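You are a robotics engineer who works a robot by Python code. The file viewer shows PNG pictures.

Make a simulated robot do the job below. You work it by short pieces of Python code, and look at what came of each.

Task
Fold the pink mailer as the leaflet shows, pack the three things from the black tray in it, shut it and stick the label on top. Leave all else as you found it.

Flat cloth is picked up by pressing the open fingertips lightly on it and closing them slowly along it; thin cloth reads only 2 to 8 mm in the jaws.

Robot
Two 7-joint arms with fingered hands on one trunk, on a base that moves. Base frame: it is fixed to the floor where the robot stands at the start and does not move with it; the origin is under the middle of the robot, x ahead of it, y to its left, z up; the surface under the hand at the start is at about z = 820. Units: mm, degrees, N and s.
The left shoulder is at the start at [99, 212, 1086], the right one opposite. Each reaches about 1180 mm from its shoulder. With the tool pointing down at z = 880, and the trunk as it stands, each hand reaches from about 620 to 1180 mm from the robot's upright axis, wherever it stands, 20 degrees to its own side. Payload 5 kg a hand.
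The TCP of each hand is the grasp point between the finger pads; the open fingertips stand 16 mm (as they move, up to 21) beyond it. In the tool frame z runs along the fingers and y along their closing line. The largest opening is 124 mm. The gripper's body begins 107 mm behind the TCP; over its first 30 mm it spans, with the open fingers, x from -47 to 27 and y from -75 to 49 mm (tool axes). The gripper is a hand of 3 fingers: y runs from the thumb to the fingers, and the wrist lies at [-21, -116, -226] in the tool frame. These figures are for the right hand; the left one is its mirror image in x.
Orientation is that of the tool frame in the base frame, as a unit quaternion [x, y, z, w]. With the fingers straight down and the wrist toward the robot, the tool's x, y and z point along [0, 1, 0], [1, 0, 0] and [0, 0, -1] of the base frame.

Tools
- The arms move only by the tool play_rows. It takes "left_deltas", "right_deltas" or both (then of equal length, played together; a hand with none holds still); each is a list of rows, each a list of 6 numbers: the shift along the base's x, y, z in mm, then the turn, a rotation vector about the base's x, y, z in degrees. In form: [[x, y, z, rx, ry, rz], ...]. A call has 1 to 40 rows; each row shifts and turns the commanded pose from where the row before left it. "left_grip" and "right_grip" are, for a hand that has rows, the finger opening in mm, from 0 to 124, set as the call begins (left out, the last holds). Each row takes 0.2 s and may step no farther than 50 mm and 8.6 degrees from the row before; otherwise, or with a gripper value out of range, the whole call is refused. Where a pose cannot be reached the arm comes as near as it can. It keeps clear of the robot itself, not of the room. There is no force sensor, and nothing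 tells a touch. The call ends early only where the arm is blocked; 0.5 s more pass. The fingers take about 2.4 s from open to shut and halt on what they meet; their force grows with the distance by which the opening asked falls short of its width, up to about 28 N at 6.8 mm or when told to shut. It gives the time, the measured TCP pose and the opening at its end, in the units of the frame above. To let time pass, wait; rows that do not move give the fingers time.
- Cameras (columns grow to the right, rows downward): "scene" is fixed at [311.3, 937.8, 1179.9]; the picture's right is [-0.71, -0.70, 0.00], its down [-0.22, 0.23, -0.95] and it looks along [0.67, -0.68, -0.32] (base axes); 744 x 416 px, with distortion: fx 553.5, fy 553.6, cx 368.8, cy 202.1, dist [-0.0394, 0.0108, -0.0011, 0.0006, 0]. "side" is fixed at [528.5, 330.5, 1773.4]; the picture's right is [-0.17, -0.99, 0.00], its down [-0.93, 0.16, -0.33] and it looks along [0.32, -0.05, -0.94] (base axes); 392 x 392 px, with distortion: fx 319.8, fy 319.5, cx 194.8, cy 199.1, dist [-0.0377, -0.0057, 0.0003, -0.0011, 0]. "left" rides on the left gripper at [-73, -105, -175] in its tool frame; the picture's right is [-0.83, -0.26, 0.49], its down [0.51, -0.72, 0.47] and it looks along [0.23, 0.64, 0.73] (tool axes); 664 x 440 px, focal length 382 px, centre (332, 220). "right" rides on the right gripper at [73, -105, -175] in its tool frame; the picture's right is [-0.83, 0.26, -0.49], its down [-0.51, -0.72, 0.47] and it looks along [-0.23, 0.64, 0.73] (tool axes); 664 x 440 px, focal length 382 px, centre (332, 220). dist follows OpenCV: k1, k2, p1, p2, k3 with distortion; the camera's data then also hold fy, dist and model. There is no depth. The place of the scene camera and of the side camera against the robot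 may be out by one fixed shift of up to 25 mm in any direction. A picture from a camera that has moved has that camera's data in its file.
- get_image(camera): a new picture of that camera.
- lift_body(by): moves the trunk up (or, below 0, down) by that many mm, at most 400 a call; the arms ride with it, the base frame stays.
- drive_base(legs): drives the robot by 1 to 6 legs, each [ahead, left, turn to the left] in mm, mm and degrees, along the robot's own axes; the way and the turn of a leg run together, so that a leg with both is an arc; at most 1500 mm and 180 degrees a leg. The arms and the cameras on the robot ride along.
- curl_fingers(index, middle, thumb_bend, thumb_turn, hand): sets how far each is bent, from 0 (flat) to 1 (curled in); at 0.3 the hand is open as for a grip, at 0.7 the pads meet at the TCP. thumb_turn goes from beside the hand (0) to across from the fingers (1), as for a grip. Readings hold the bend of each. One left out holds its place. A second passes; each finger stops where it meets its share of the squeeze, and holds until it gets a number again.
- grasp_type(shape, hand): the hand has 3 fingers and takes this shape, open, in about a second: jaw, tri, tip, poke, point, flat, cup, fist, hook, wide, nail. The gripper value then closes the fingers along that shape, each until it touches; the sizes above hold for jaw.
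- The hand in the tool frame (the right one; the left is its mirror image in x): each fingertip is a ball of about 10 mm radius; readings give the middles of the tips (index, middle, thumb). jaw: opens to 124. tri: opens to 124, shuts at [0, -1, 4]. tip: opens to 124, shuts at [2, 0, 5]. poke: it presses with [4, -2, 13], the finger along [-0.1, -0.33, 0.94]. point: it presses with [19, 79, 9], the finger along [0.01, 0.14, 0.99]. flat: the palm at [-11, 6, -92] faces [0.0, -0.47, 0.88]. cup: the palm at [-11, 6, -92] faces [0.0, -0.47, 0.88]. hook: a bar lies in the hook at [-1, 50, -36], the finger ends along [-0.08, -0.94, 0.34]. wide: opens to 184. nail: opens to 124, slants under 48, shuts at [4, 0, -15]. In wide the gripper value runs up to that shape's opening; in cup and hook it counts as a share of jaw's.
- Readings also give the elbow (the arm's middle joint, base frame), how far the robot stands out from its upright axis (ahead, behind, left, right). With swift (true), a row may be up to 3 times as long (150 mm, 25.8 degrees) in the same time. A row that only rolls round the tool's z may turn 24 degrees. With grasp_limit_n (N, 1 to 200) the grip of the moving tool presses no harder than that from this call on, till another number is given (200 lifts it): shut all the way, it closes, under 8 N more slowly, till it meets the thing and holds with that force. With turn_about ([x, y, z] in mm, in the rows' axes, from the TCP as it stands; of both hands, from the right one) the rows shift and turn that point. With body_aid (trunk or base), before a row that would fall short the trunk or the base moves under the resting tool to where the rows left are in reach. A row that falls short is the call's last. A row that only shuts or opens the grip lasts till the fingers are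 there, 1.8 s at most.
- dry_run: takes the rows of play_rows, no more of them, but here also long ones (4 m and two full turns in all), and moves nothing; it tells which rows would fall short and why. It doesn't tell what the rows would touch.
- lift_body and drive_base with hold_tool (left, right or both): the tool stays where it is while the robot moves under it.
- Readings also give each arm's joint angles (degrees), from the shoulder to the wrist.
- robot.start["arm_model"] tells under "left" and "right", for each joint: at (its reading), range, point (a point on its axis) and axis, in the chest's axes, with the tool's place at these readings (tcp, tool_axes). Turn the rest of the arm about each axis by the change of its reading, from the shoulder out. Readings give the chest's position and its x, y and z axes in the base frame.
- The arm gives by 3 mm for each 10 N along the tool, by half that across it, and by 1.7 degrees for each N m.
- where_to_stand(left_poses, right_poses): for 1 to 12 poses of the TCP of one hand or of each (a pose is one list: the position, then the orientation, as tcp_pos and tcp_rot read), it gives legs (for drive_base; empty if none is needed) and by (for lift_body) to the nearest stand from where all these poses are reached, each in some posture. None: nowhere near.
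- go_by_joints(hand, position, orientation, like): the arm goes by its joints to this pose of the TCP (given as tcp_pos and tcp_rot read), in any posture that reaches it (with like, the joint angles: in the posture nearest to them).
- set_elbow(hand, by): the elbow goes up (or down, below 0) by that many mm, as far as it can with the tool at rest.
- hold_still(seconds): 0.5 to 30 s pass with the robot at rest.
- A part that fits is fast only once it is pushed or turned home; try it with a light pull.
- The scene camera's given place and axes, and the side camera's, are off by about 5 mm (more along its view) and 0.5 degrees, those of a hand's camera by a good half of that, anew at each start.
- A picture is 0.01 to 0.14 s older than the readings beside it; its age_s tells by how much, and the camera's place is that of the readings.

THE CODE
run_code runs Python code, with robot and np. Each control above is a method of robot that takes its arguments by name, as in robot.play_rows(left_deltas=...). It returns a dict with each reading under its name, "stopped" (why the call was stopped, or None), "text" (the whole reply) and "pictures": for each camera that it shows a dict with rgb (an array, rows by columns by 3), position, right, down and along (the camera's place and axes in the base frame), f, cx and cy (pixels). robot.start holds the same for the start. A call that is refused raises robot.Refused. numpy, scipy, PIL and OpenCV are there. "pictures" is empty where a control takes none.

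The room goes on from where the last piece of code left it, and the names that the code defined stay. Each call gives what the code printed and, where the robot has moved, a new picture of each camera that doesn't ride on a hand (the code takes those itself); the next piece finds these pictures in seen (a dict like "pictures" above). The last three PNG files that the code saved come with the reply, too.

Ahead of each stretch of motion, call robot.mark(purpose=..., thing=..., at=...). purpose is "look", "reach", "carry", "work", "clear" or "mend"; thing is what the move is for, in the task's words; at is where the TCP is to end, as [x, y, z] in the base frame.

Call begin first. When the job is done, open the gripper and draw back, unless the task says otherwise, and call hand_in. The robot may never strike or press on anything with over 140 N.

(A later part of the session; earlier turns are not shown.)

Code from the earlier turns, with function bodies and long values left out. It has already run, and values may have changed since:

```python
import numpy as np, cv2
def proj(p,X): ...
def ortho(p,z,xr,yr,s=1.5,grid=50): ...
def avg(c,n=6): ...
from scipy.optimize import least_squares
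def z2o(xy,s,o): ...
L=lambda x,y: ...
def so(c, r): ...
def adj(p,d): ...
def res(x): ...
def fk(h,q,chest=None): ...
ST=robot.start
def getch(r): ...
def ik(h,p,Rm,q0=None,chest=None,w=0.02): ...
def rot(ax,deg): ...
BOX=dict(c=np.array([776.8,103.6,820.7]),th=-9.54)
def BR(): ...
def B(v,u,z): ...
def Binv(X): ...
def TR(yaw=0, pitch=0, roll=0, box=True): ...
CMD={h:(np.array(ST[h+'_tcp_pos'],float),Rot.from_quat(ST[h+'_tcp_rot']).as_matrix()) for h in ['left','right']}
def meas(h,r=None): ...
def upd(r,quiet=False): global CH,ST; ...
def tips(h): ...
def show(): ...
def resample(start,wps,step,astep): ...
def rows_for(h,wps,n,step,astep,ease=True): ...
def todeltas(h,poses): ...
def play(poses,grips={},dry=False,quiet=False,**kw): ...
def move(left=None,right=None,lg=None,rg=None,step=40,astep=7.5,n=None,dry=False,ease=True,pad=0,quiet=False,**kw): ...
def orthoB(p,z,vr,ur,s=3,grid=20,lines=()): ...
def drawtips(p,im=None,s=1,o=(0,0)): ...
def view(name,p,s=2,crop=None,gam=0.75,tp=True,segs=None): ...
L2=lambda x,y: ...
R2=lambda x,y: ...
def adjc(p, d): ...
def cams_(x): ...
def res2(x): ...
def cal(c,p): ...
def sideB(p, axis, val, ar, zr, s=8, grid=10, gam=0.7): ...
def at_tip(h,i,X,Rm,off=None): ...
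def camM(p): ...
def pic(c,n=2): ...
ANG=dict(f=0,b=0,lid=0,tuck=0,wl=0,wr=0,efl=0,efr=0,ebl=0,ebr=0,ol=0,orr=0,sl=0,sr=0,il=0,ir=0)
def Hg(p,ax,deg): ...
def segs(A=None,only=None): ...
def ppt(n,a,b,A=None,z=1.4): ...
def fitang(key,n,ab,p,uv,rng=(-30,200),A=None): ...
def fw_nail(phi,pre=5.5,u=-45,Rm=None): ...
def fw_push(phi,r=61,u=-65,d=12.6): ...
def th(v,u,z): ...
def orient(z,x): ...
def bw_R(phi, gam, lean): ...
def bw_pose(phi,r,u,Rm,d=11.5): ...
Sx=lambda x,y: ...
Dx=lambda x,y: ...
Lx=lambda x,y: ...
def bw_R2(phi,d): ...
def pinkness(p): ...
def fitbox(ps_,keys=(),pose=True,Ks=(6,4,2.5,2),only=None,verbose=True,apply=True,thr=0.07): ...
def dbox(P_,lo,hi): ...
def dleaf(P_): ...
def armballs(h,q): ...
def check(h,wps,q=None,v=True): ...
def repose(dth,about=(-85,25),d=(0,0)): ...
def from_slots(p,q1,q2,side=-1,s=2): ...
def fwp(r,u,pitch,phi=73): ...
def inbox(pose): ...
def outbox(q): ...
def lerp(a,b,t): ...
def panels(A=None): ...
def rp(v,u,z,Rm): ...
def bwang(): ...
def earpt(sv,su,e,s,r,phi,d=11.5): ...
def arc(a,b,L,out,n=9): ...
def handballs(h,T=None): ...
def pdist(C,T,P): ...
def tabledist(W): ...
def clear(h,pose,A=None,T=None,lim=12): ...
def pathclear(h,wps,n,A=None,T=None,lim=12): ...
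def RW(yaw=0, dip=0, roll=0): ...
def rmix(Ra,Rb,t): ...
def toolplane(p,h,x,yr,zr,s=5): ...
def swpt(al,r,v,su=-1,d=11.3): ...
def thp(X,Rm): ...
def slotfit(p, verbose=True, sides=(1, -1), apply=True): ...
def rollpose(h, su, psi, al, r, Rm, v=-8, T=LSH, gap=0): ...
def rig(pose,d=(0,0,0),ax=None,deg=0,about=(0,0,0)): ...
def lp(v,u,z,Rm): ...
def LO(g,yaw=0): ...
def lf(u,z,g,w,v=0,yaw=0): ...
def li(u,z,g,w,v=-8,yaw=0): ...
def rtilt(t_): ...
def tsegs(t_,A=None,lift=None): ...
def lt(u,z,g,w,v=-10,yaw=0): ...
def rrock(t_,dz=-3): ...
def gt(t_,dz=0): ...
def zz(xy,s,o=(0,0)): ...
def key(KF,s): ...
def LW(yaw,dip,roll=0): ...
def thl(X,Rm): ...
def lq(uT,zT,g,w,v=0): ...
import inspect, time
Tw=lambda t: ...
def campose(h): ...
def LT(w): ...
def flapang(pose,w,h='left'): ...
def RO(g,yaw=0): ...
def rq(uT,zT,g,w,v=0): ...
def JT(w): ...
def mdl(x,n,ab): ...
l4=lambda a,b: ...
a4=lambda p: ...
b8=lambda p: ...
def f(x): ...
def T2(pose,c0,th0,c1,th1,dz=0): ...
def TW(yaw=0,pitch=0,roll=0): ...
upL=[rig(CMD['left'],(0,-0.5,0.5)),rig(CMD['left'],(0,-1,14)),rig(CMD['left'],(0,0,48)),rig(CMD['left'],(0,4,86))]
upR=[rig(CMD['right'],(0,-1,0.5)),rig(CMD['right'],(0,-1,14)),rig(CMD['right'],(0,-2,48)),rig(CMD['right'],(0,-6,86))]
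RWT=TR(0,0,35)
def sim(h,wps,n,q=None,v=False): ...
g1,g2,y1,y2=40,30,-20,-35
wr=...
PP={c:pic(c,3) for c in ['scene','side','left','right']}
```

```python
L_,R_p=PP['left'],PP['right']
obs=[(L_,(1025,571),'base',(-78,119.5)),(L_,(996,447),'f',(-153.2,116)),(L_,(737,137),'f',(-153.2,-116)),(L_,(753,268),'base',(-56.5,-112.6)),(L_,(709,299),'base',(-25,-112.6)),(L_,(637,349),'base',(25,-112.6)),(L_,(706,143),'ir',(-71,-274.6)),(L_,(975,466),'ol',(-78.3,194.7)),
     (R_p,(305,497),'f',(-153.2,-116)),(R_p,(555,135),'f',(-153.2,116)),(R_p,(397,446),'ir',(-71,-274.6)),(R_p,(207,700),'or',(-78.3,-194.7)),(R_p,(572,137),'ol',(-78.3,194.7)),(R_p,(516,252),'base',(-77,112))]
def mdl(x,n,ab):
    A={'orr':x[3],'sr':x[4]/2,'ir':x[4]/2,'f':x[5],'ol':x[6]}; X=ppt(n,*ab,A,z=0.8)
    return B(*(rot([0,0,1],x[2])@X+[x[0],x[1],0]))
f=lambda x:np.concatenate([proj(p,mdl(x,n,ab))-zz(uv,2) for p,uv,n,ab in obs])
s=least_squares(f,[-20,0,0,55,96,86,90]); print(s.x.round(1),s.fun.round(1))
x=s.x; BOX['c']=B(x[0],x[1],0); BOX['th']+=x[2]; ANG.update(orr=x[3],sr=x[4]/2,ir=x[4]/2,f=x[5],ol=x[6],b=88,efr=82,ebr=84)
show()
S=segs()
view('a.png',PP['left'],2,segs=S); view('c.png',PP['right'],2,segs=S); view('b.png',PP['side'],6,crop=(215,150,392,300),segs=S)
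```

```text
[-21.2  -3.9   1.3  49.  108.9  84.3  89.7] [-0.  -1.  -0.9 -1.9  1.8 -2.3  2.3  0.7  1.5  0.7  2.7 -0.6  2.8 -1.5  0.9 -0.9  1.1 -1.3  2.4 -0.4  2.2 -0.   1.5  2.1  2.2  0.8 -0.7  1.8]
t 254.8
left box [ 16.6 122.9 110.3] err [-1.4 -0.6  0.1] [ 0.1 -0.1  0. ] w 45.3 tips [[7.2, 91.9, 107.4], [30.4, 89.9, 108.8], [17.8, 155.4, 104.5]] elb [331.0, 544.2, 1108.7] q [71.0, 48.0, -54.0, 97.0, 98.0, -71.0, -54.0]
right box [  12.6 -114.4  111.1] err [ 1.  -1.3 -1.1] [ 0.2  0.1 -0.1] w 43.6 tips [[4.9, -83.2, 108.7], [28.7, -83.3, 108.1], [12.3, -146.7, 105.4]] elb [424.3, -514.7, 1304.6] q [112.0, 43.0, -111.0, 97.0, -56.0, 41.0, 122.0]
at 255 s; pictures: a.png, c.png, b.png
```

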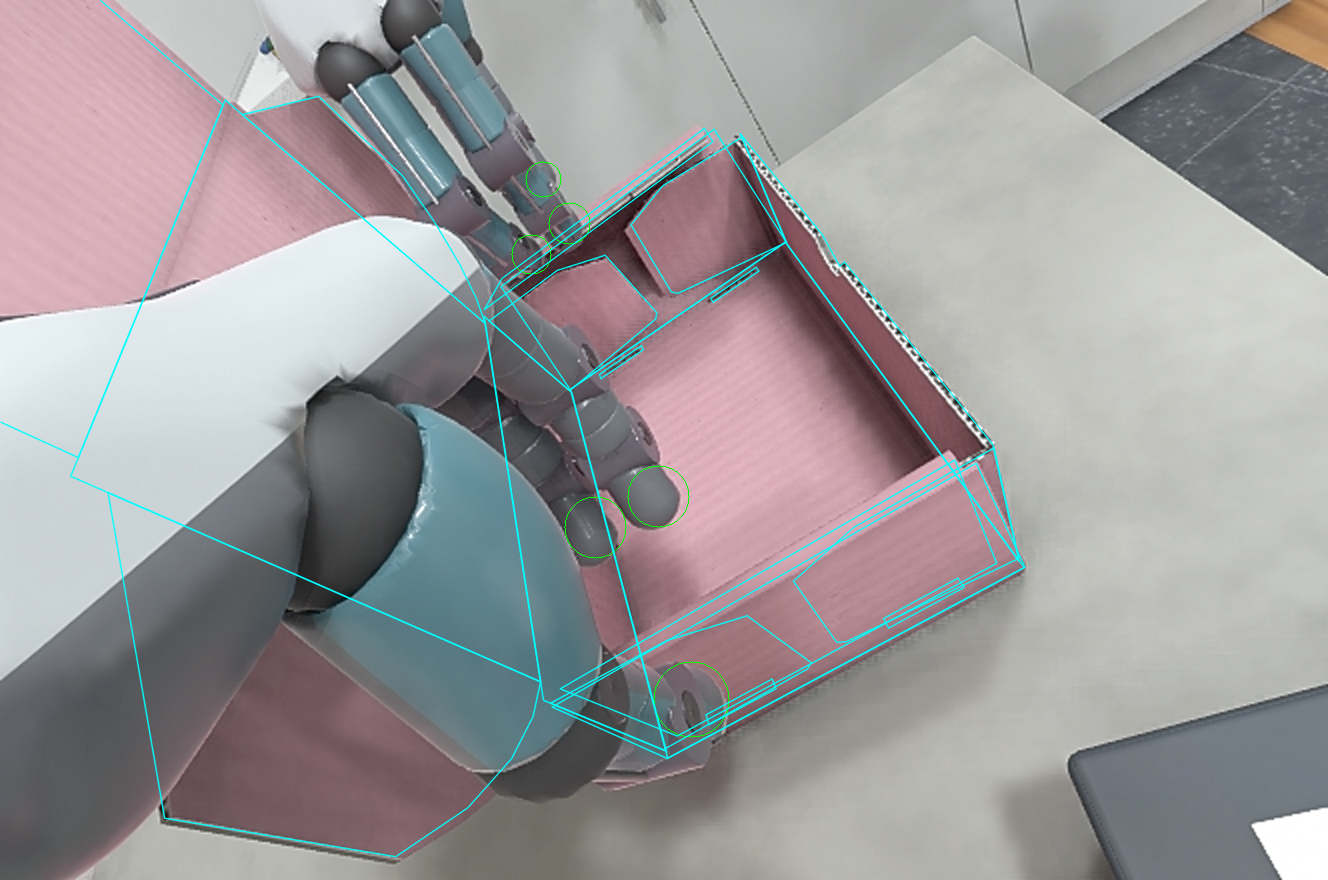

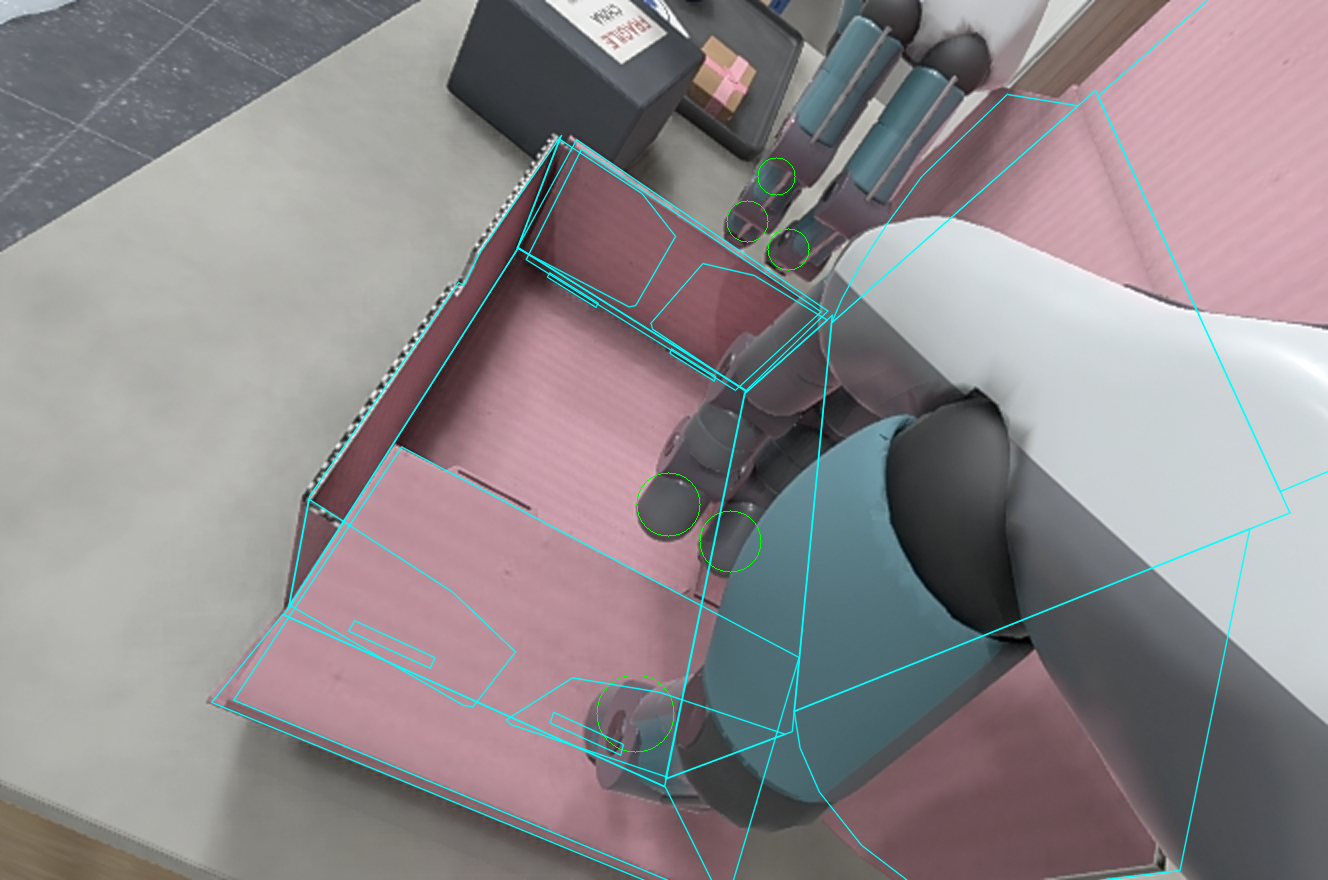

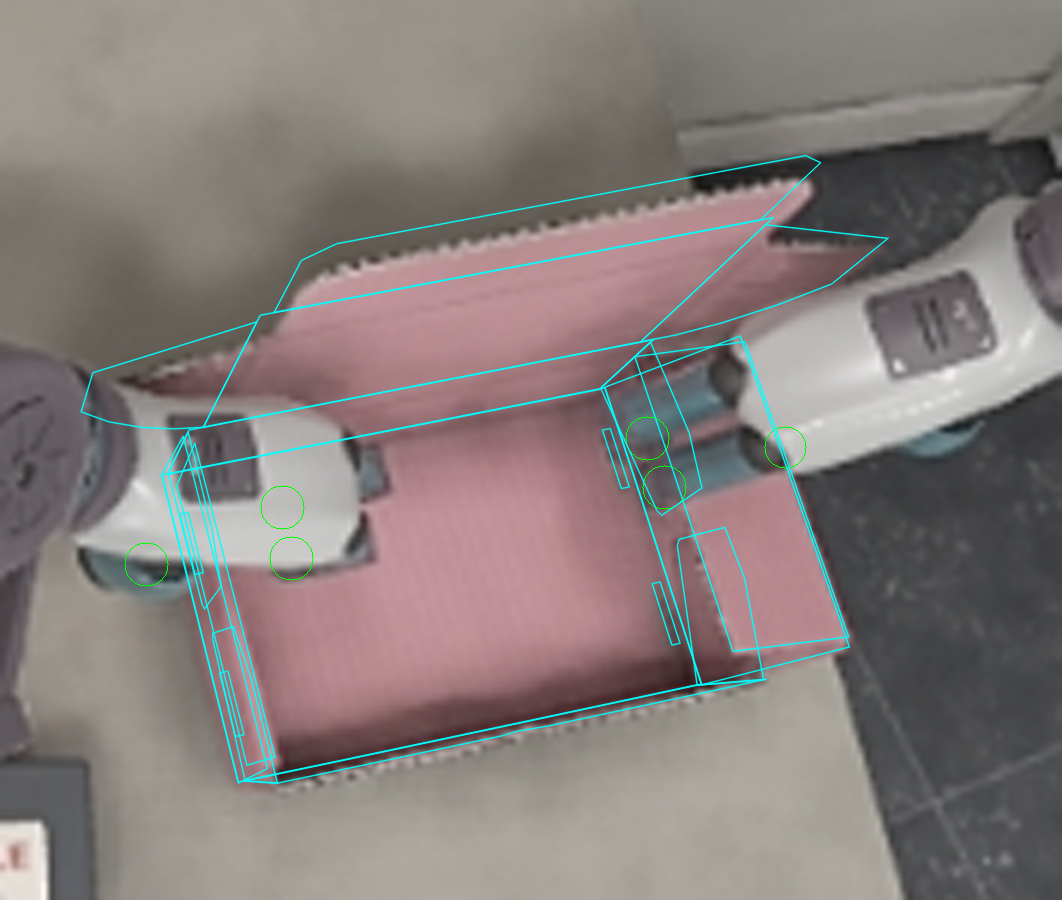

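```python
V=-2
wl=[(B(4,118,92),LO(88)),(B(0,116,55),LO(88)),(B(0,115.5,27),LO(88))]
wr=[rq(-172,95,74,60,v=6),rq(-190,62,55,76,v=0),rq(-178,32,38,76,v=V)]
for k,p_ in enumerate(rows_for('right',wr,9,40,7.5)):
    w=min(76,44+10*(k+1)); print(k,Binv(p_[0]).round(),clear('right',p_,None,JT(w),lim=15))
for k,p_ in enumerate(rows_for('left',wl,9,40,7.5)):
    print(k,Binv(p_[0]).round(),clear('left',p_,None,JT(44),lim=12))
check('left',wl); check('right',wr);
```

```text
0 [  10. -119.  112.] {'ir': ('md8', 15)}
1 [   7. -130.  110.] {}
2 [   5. -138.  107.] {}
3 [   3. -144.  101.] {'or': ('th8', 14), 'ir': ('th8', 12)}
4 [   1. -150.   96.] {'or': ('th8', 11), 'ir': ('th8', 10)}
5 [  -0. -153.   89.] {'or': ('th8', 9), 'ir': ('th8', 11)}
6 [  -1. -152.   82.] {'or': ('th8', 9), 'ir': ('th8', 13)}
7 [  -2. -152.   76.] {'or': ('th8', 12), 'ir': ('ix8', 13)}
8 [  -2. -152.   72.] {'or': ('th8', 14), 'ir': ('ix8', 12)}
0 [ 14. 122. 105.] {}
1 [  7. 119.  96.] {}
2 [  3. 118.  86.] {}
3 [  2. 117.  75.] {}
4 [  1. 116.  64.] {}
5 [  0. 116.  53.] {}
6 [  0. 116.  42.] {}
7 [  0. 116.  32.] {}
8 [  0. 116.  27.] {'base': ('ix8', 11), 'table': ('th8', 11)}
[  4. 118.  92.] [ 70.  48. -56.  99.  95. -70. -51.] err 0.0 elb [ 326.  549. 1104.] {}
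[  0. 116.  55.] [ 68.  48. -57.  97.  94. -67. -53.] err 0.0 elb [ 319.  546. 1090.] {}
[  0. 116.  27.] [ 67.  47. -57.  96.  93. -66. -55.] err 0.0 elb [ 317.  541. 1080.] {}
[   6. -135.  110.] [ 102.   50. -101.   96.  -44.   43.  105.] err 0.0 elb [ 384. -553. 1250.] {}
[  -0. -153.   93.] [ 85.  53. -87.  89. -25.  50.  82.] err 0.0 elb [ 340. -570. 1172.] {}
[  -2. -152.   72.] [ 73.  49. -78.  81. -11.  60.  67.] err 0.0 elb [ 324. -551. 1106.] {}
at 255 s; pictures: none, as the robot has not moved
```

```python
robot.mark(purpose='mend',thing='right side wall of the pink mailer',at=wr[-1][0].tolist())
move(left=wl,right=wr,n=9,lg=44,rg=76,quiet=True)
play({'left':[CMD['left']]},{'left':0},quiet=True)
play({'left':[(B(0,115.5,26),LO(92)),(B(0,115.5,25),LO(95))]})
PP={c:pic(c,2) for c in ['left','right']}
view('a.png',PP['left'],2,segs=segs(only=['base','or','ir','slot-1-1','slot-11'])); view('c.png',PP['right'],2,segs=segs(only=['base','or','ir']))
```

```text
t 261.1
left box [  0.  114.6  24.8] err [ 0.  -0.9 -0.2] [-0.1  0.2 -0. ] w 4.6 tips [[-2.7, 106.6, 20.4], [15.6, 105.1, 19.9], [2.8, 129.0, 24.0]] elb [331.6, 534.1, 1087.2] q [69.0, 46.0, -60.0, 97.0, 87.0, -69.0, -50.0]
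right box [   0.4 -153.1   72.2] err [ 2.4 -1.5 -0.1] [ 0.3 -0.2 -0.1] w 74.6 tips [[-8.1, -120.3, 105.7], [15.4, -119.6, 106.4], [0.5, -180.1, 30.4]] elb [326.1, -552.7, 1104.9] q [72.0, 49.0, -78.0, 80.0, -11.0, 61.0, 67.0]
at 261 s; pictures: scene, side, a.png, c.png
```

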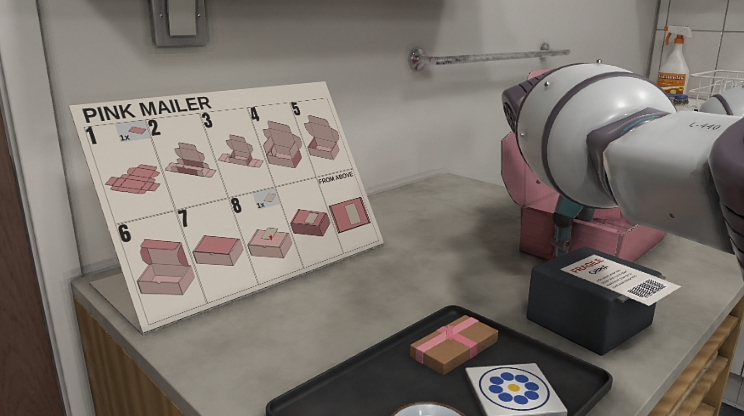

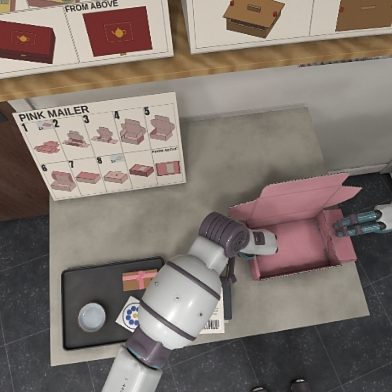

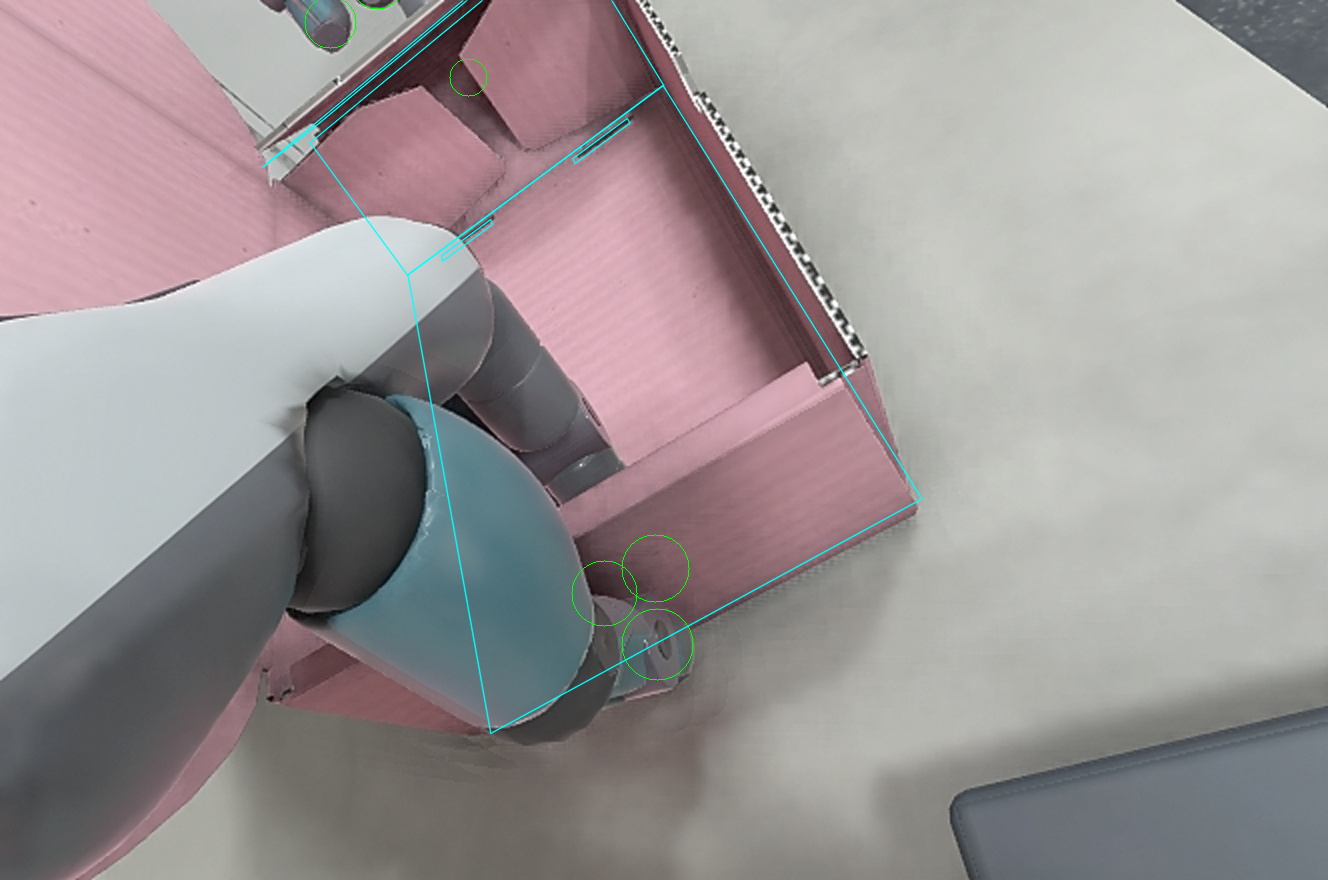

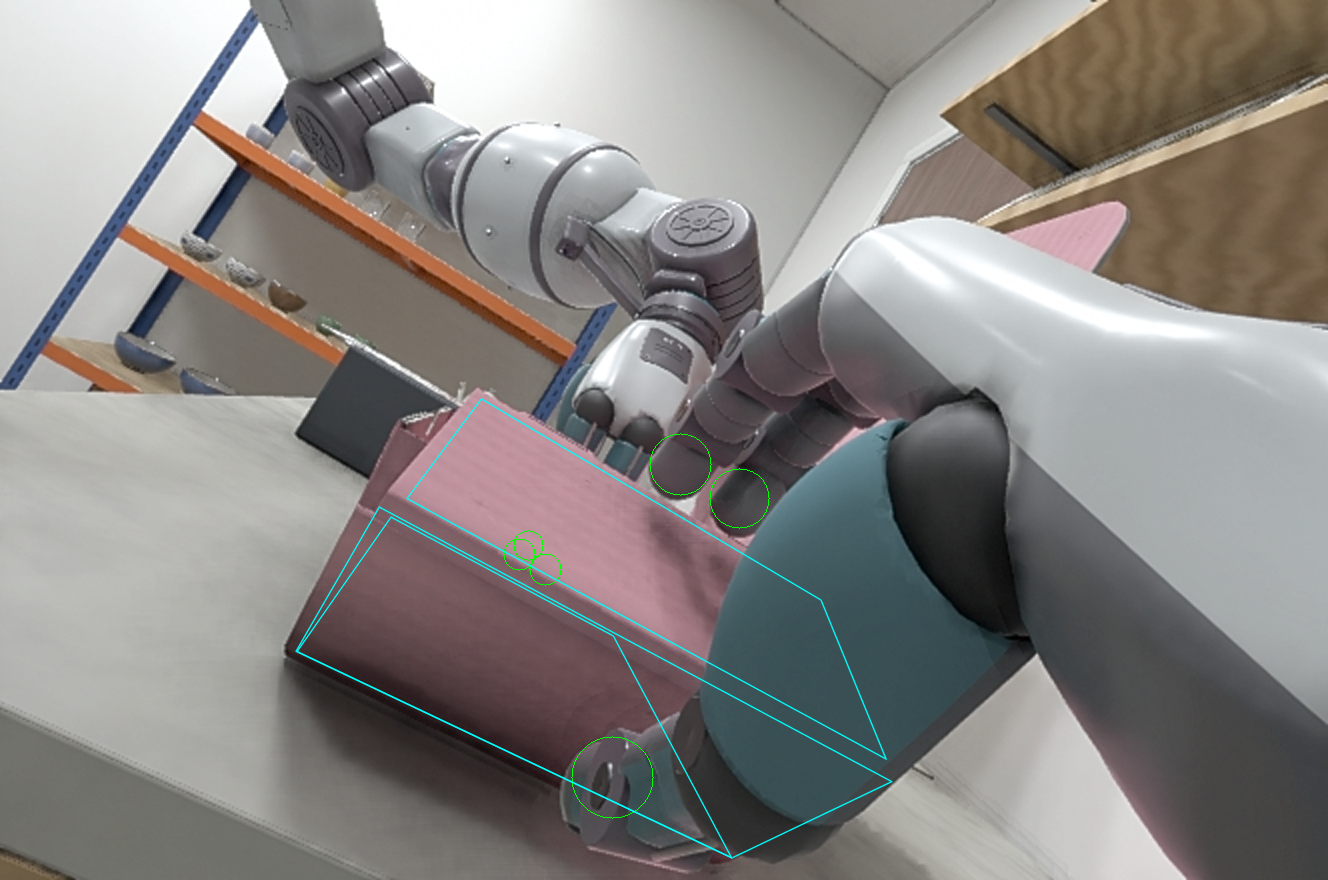

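```python
robot.mark(purpose='work',thing='right side wall of the pink mailer',at=rq(-124,54,60,36,v=V)[0].tolist())
rows=[(-167,35,40,76),(-156,42,42,76),(-145,48,45,76),(-134,52,48,76),(-124,54,50,76)]
play({'right':[rq(a,b,c,d,v=V) for a,b,c,d in rows]},quiet=False)
rows=[(-123,54,52,68),(-123,54,54,58),(-123,54,56,48),(-123,54,58,38),(-123.5,54,60,36)]
play({'right':[rq(a,b,c,d,v=V) for a,b,c,d in rows]},{'right':36})
print(ST['right_fingertips'],ST['right_bend'])
PP={c:pic(c,1) for c in ['left','right']}
ANG.update(orr=90,efr=90,ebr=90)
view('a.png',PP['left'],2,segs=segs(only=['base','or','ir','slot-1-1','slot-11'])); view('c.png',PP['right'],2,segs=segs(only=['base','or','ir']))
```

```text
t 262.5
left box [  1.3 114.8  25. ] err [ 1.3 -0.7  0. ] [-0.2  0.3  0.1] w 3.9 tips [[-2.7, 106.2, 20.7], [17.6, 104.6, 20.3], [4.1, 129.2, 24.2]] elb [331.2, 533.1, 1085.7] q [69.0, 46.0, -60.0, 97.0, 87.0, -69.0, -50.0]
right box [ -1.1 -91.   86.7] err [ 0.9 -1.2 -1.2] [-0.  -0.2 -0. ] w 76.3 tips [[-9.7, -51.8, 112.5], [13.8, -51.0, 113.0], [-1.5, -126.7, 50.6]] elb [358.7, -543.3, 1149.1] q [82.0, 48.0, -86.0, 89.0, -21.0, 47.0, 78.0]
t 264.0
left box [  1.4 114.5  25.4] err [ 1.4 -1.   0.4] [-0.2  0.2  0.1] w 2.6 tips [[-5.2, 106.0, 19.4], [17.7, 104.3, 20.8], [2.6, 128.1, 22.1]] elb [332.0, 535.7, 1087.8] q [69.0, 46.0, -60.0, 97.0, 87.0, -69.0, -50.0]
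right box [   0.3 -101.9   70.1] err [ 2.3 -0.6 -1.4] [ 0.3 -0.1 -0. ] w 46.8 tips [[-8.6, -77.8, 78.3], [15.2, -76.6, 79.9], [-0.2, -136.8, 45.0]] elb [369.9, -547.8, 1175.0] q [89.0, 48.0, -93.0, 91.0, -29.0, 43.0, 86.0]
[[8.9, 24.9, 5.0], [-14.9, 26.8, 4.3], [0.5, -42.8, 4.1]] [0.6, 0.59, 0.51, 1.0]
at 264 s; pictures: scene, side, a.png, c.png
```

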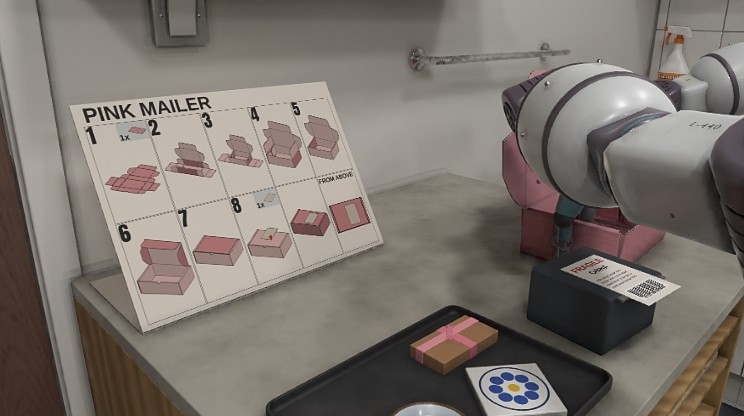

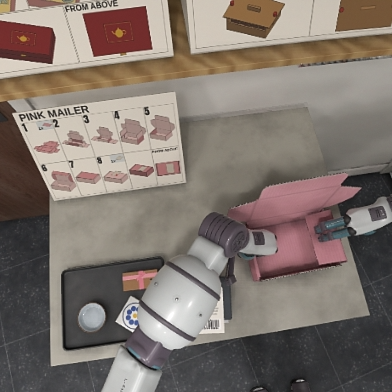

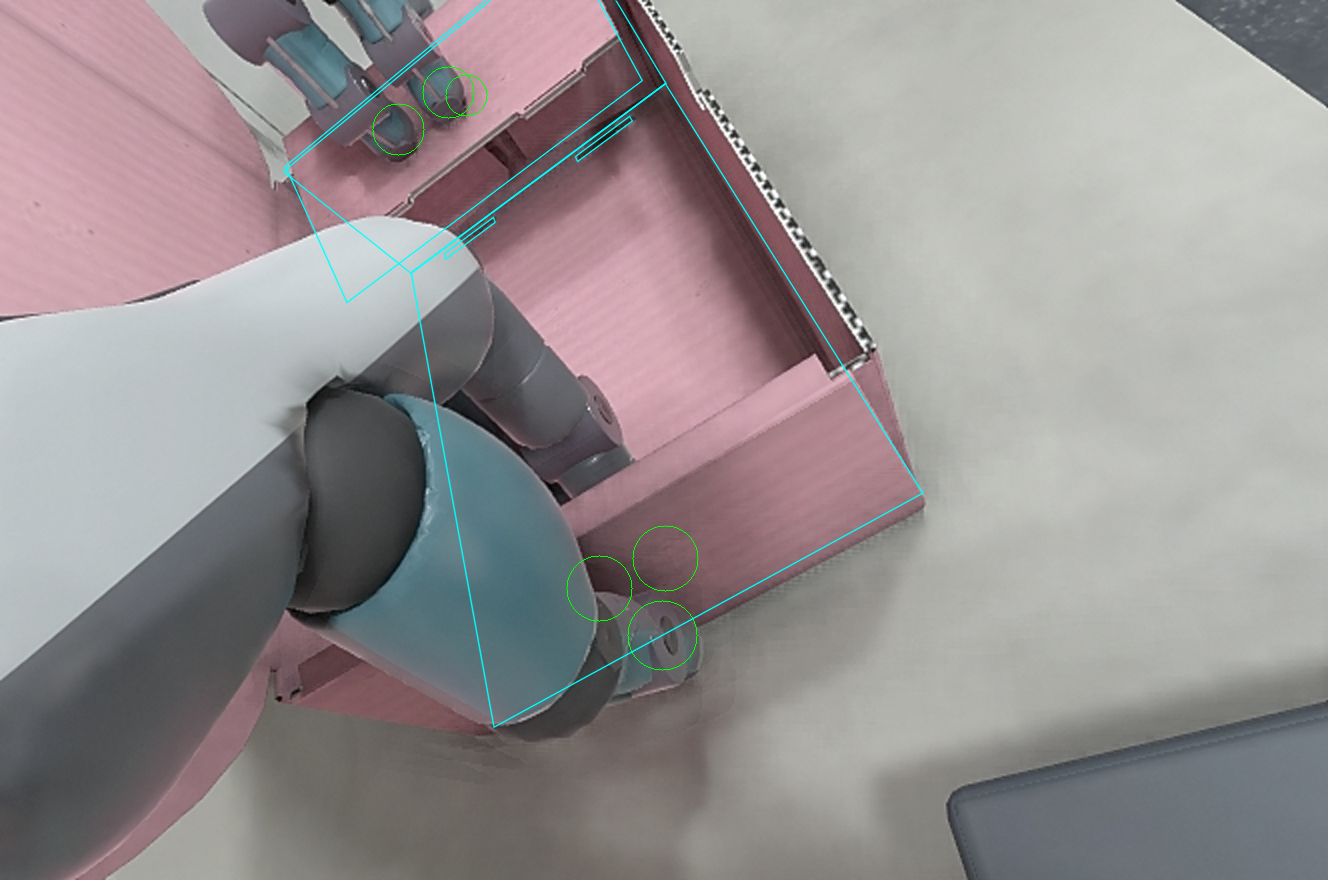

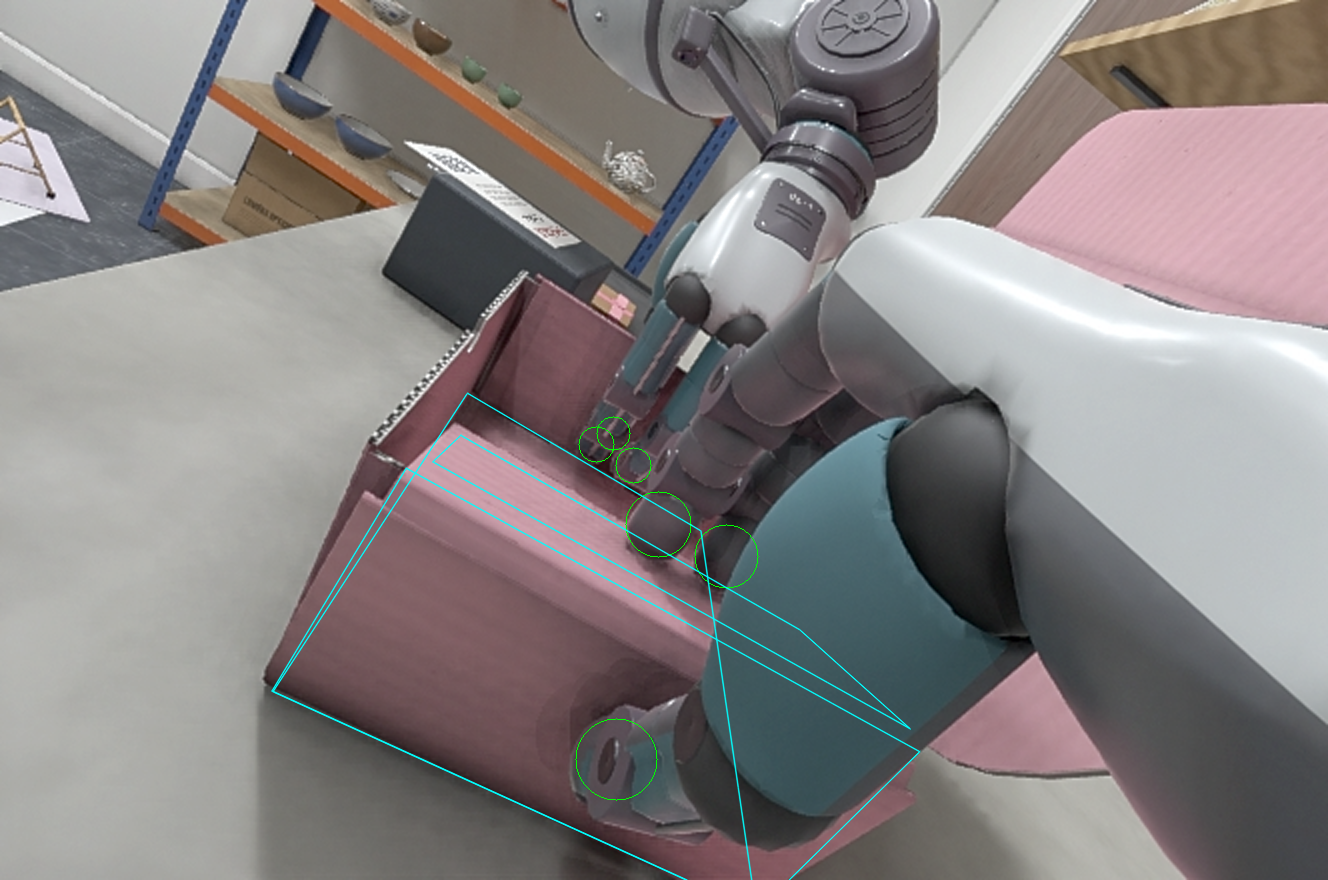

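```python
PP={c:pic(c,1) for c in ['left','right']}
view('c.png',PP['right'],3,crop=(110,110,480,440),segs=segs(only=['base','or','ir']))
view('a.png',PP['left'],4,crop=(100,0,380,160),segs=segs(only=['base','or','ir']))
```

```text
at 265 s; pictures: c.png, a.png
```

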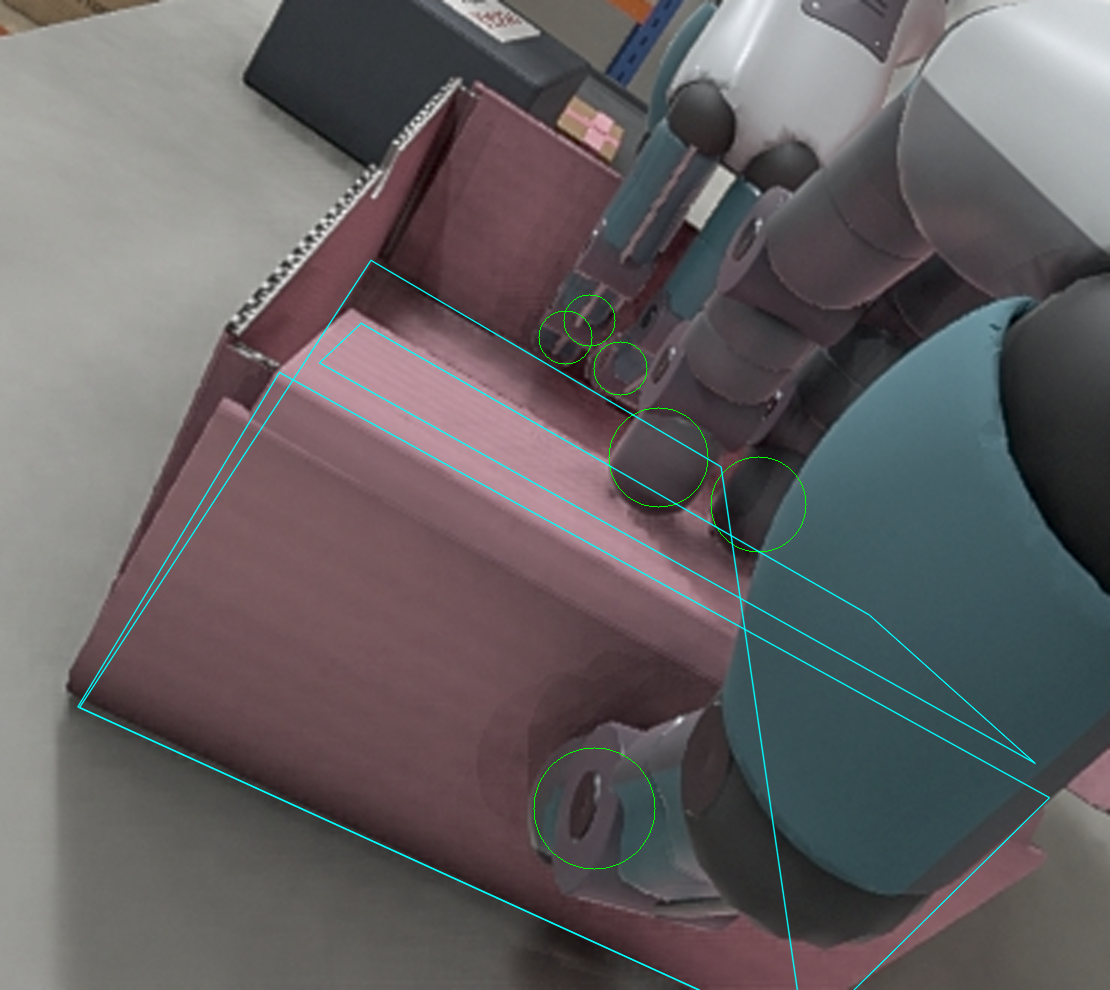

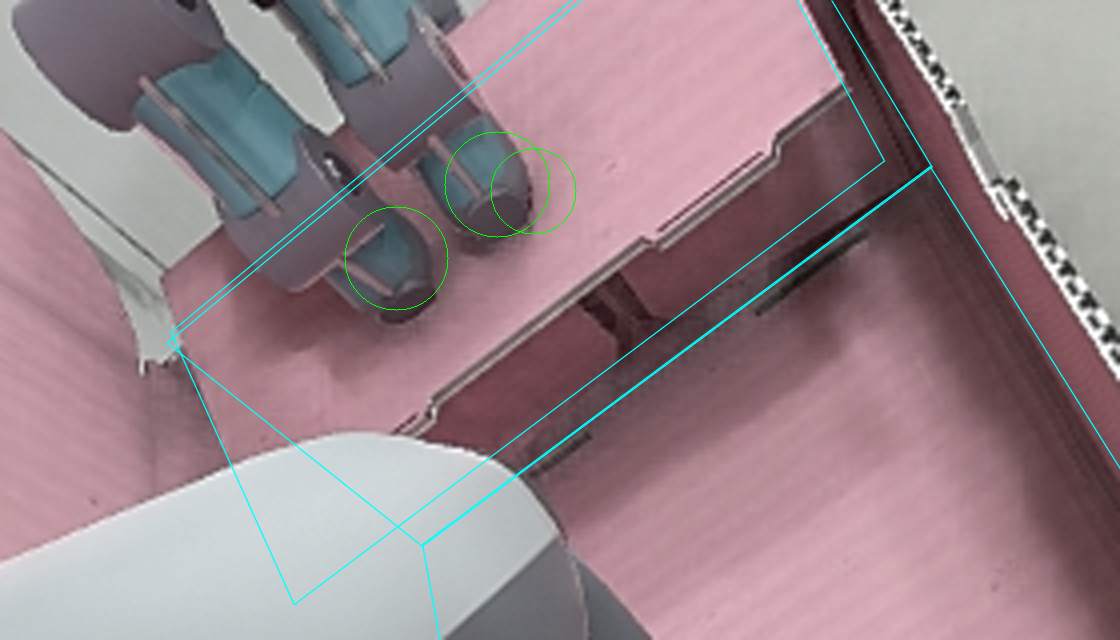

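```python
def rt(uT,zT,g,yT,v=V):   # pose from the thumb's real place in the tool
    Rm=RO(g); return (B(v,uT,zT)-Rm@[0,yT,4],Rm)
robot.mark(purpose='work',thing='right inner flap of the pink mailer',at=B(V,-98,42).tolist())
rows=[(-130,49,61,-42.8),(-124,52,63,-42.8),(-122,52,69,-42.8),(-122,50,76,-42),(-122,47,83,-40),(-123,44,89,-38)]
play({'right':[rt(*r_) for r_ in rows]},{'right':18})
print(ST['right_fingertips'],ST['right_bend'])
time.sleep(1.0)
PP={c:pic(c,1) for c in ['left','right']}
view('c.png',PP['right'],3,crop=(110,110,480,440))
view('a.png',PP['left'],4,crop=(100,0,380,160))
```

```text
t 266.2
left box [ -0.3 116.   24.3] err [-0.3  0.5 -0.7] [-0.1  0.2 -0. ] w 2.7 tips [[-5.6, 106.9, 19.6], [16.0, 105.9, 19.7], [1.8, 130.1, 22.3]] elb [332.0, 535.7, 1087.8] q [69.0, 46.0, -60.0, 97.0, 87.0, -69.0, -50.0]
right box [  0.7 -88.2  49.6] err [ 2.7 -3.1  0.9] [-0.2 -0.1 -0.2] w 30.4 tips [[-7.8, -73.5, 45.2], [15.6, -72.3, 44.8], [0.5, -123.5, 45.4]] elb [451.5, -476.4, 1308.1] q [113.0, 37.0, -120.0, 96.0, -54.0, 33.0, 121.0]
[[8.5, 14.6, 4.6], [-14.9, 15.8, 5.1], [0.1, -35.4, 3.7]] [0.67, 0.66, 0.57, 1.0]
at 268 s; pictures: scene, side, c.png, a.png
```

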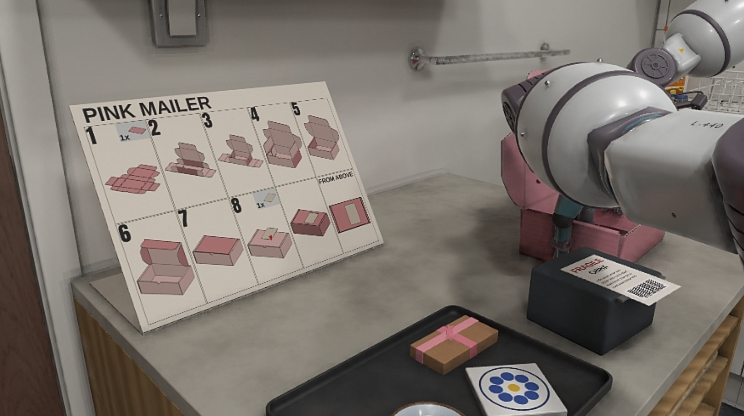

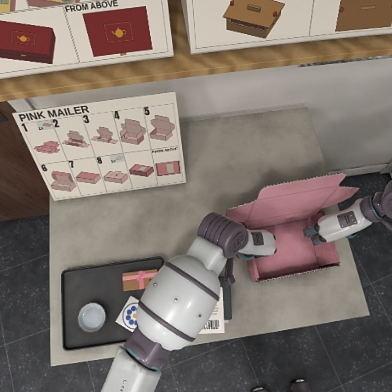

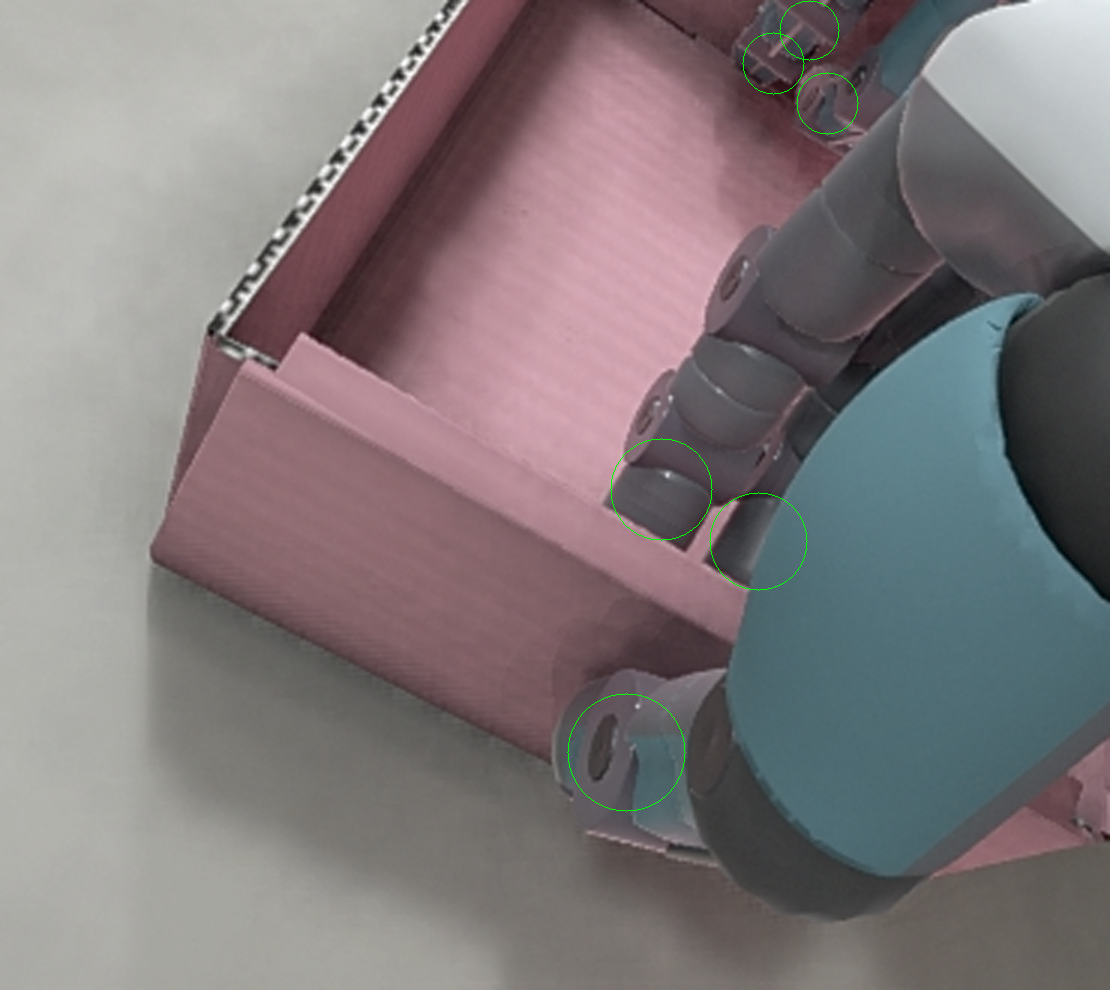

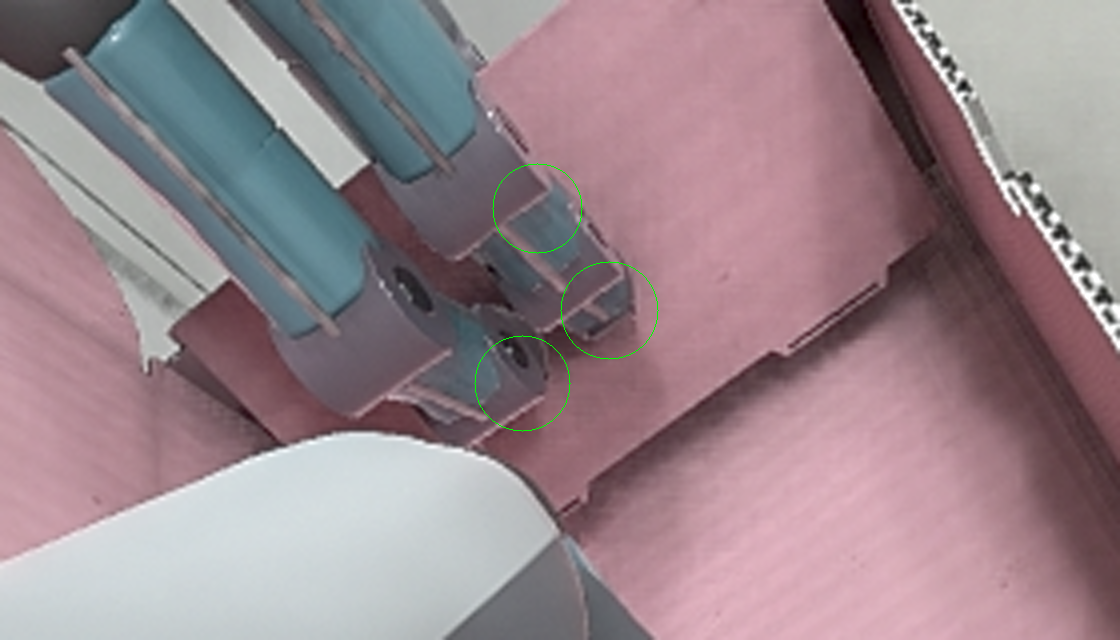

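```python
robot.mark(purpose='work',thing='right inner flap tabs into the slots',at=B(V,-113,24).tolist())
play({'right':[(B(V,-91,43),RO(90)),(B(V,-97,35),RO(91)),(B(V,-101,27),RO(92))]},quiet=False)
play({'right':[(B(V,u_,z_),RO(g_)) for u_,z_,g_ in [(-103.5,26.5,91),(-106.5,26.5,90),(-109,27,88.5),(-111,27,87),(-112,27,86),(-112,27,86)]]},{'right':0})
print(ST['right_fingertips'],ST['right_bend'])
time.sleep(0.5)
PA={c:pic(c,2) for c in ['left','right']}
view('c.png',PA['right'],6,crop=(170,140,350,300),tp=False)
view('a.png',PA['left'],5,crop=(120,0,380,150),tp=False)
```

```text
t 268.9
left box [ -0.5 115.4  25. ] err [-0.5 -0.1  0. ] [-0.1  0.1  0.1] w 3.1 tips [[-10.2, 106.9, 18.9], [15.8, 105.3, 20.4], [-0.3, 129.7, 23.3]] elb [332.0, 535.7, 1087.8] q [69.0, 46.0, -60.0, 97.0, 87.0, -69.0, -50.0]
right box [  -0.3 -102.3   30.5] err [ 1.7 -1.3  3.5] [-0.1 -0.3  0.3] w 15.9 tips [[-8.8, -94.9, 28.1], [14.3, -94.7, 27.3], [0.3, -125.4, 29.4]] elb [454.4, -468.9, 1309.6] q [113.0, 36.0, -123.0, 95.0, -56.0, 33.0, 122.0]
t 270.6
left box [  0.2 113.3  25.3] err [ 0.2 -2.2  0.3] [-0.4  0.1 -0. ] w 3.8 tips [[-8.3, 102.6, 19.7], [15.3, 101.4, 19.9], [0.4, 126.6, 23.9]] elb [330.4, 532.0, 1086.5] q [69.0, 46.0, -60.0, 97.0, 87.0, -69.0, -50.0]
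right box [  -1.3 -111.9   28. ] err [0.7 0.1 1. ] [ 0.1 -0.1 -0.3] w 4.4 tips [[-11.9, -106.1, 23.4], [15.0, -106.2, 25.1], [-1.9, -130.7, 23.9]] elb [431.7, -501.1, 1275.5] q [108.0, 41.0, -117.0, 95.0, -51.0, 34.0, 114.0]
[[10.7, 5.4, 5.0], [-16.2, 5.6, 3.4], [0.6, -19.0, 2.7]] [0.71, 0.71, 0.63, 1.0]
at 271 s; pictures: scene, side, c.png, a.png
```

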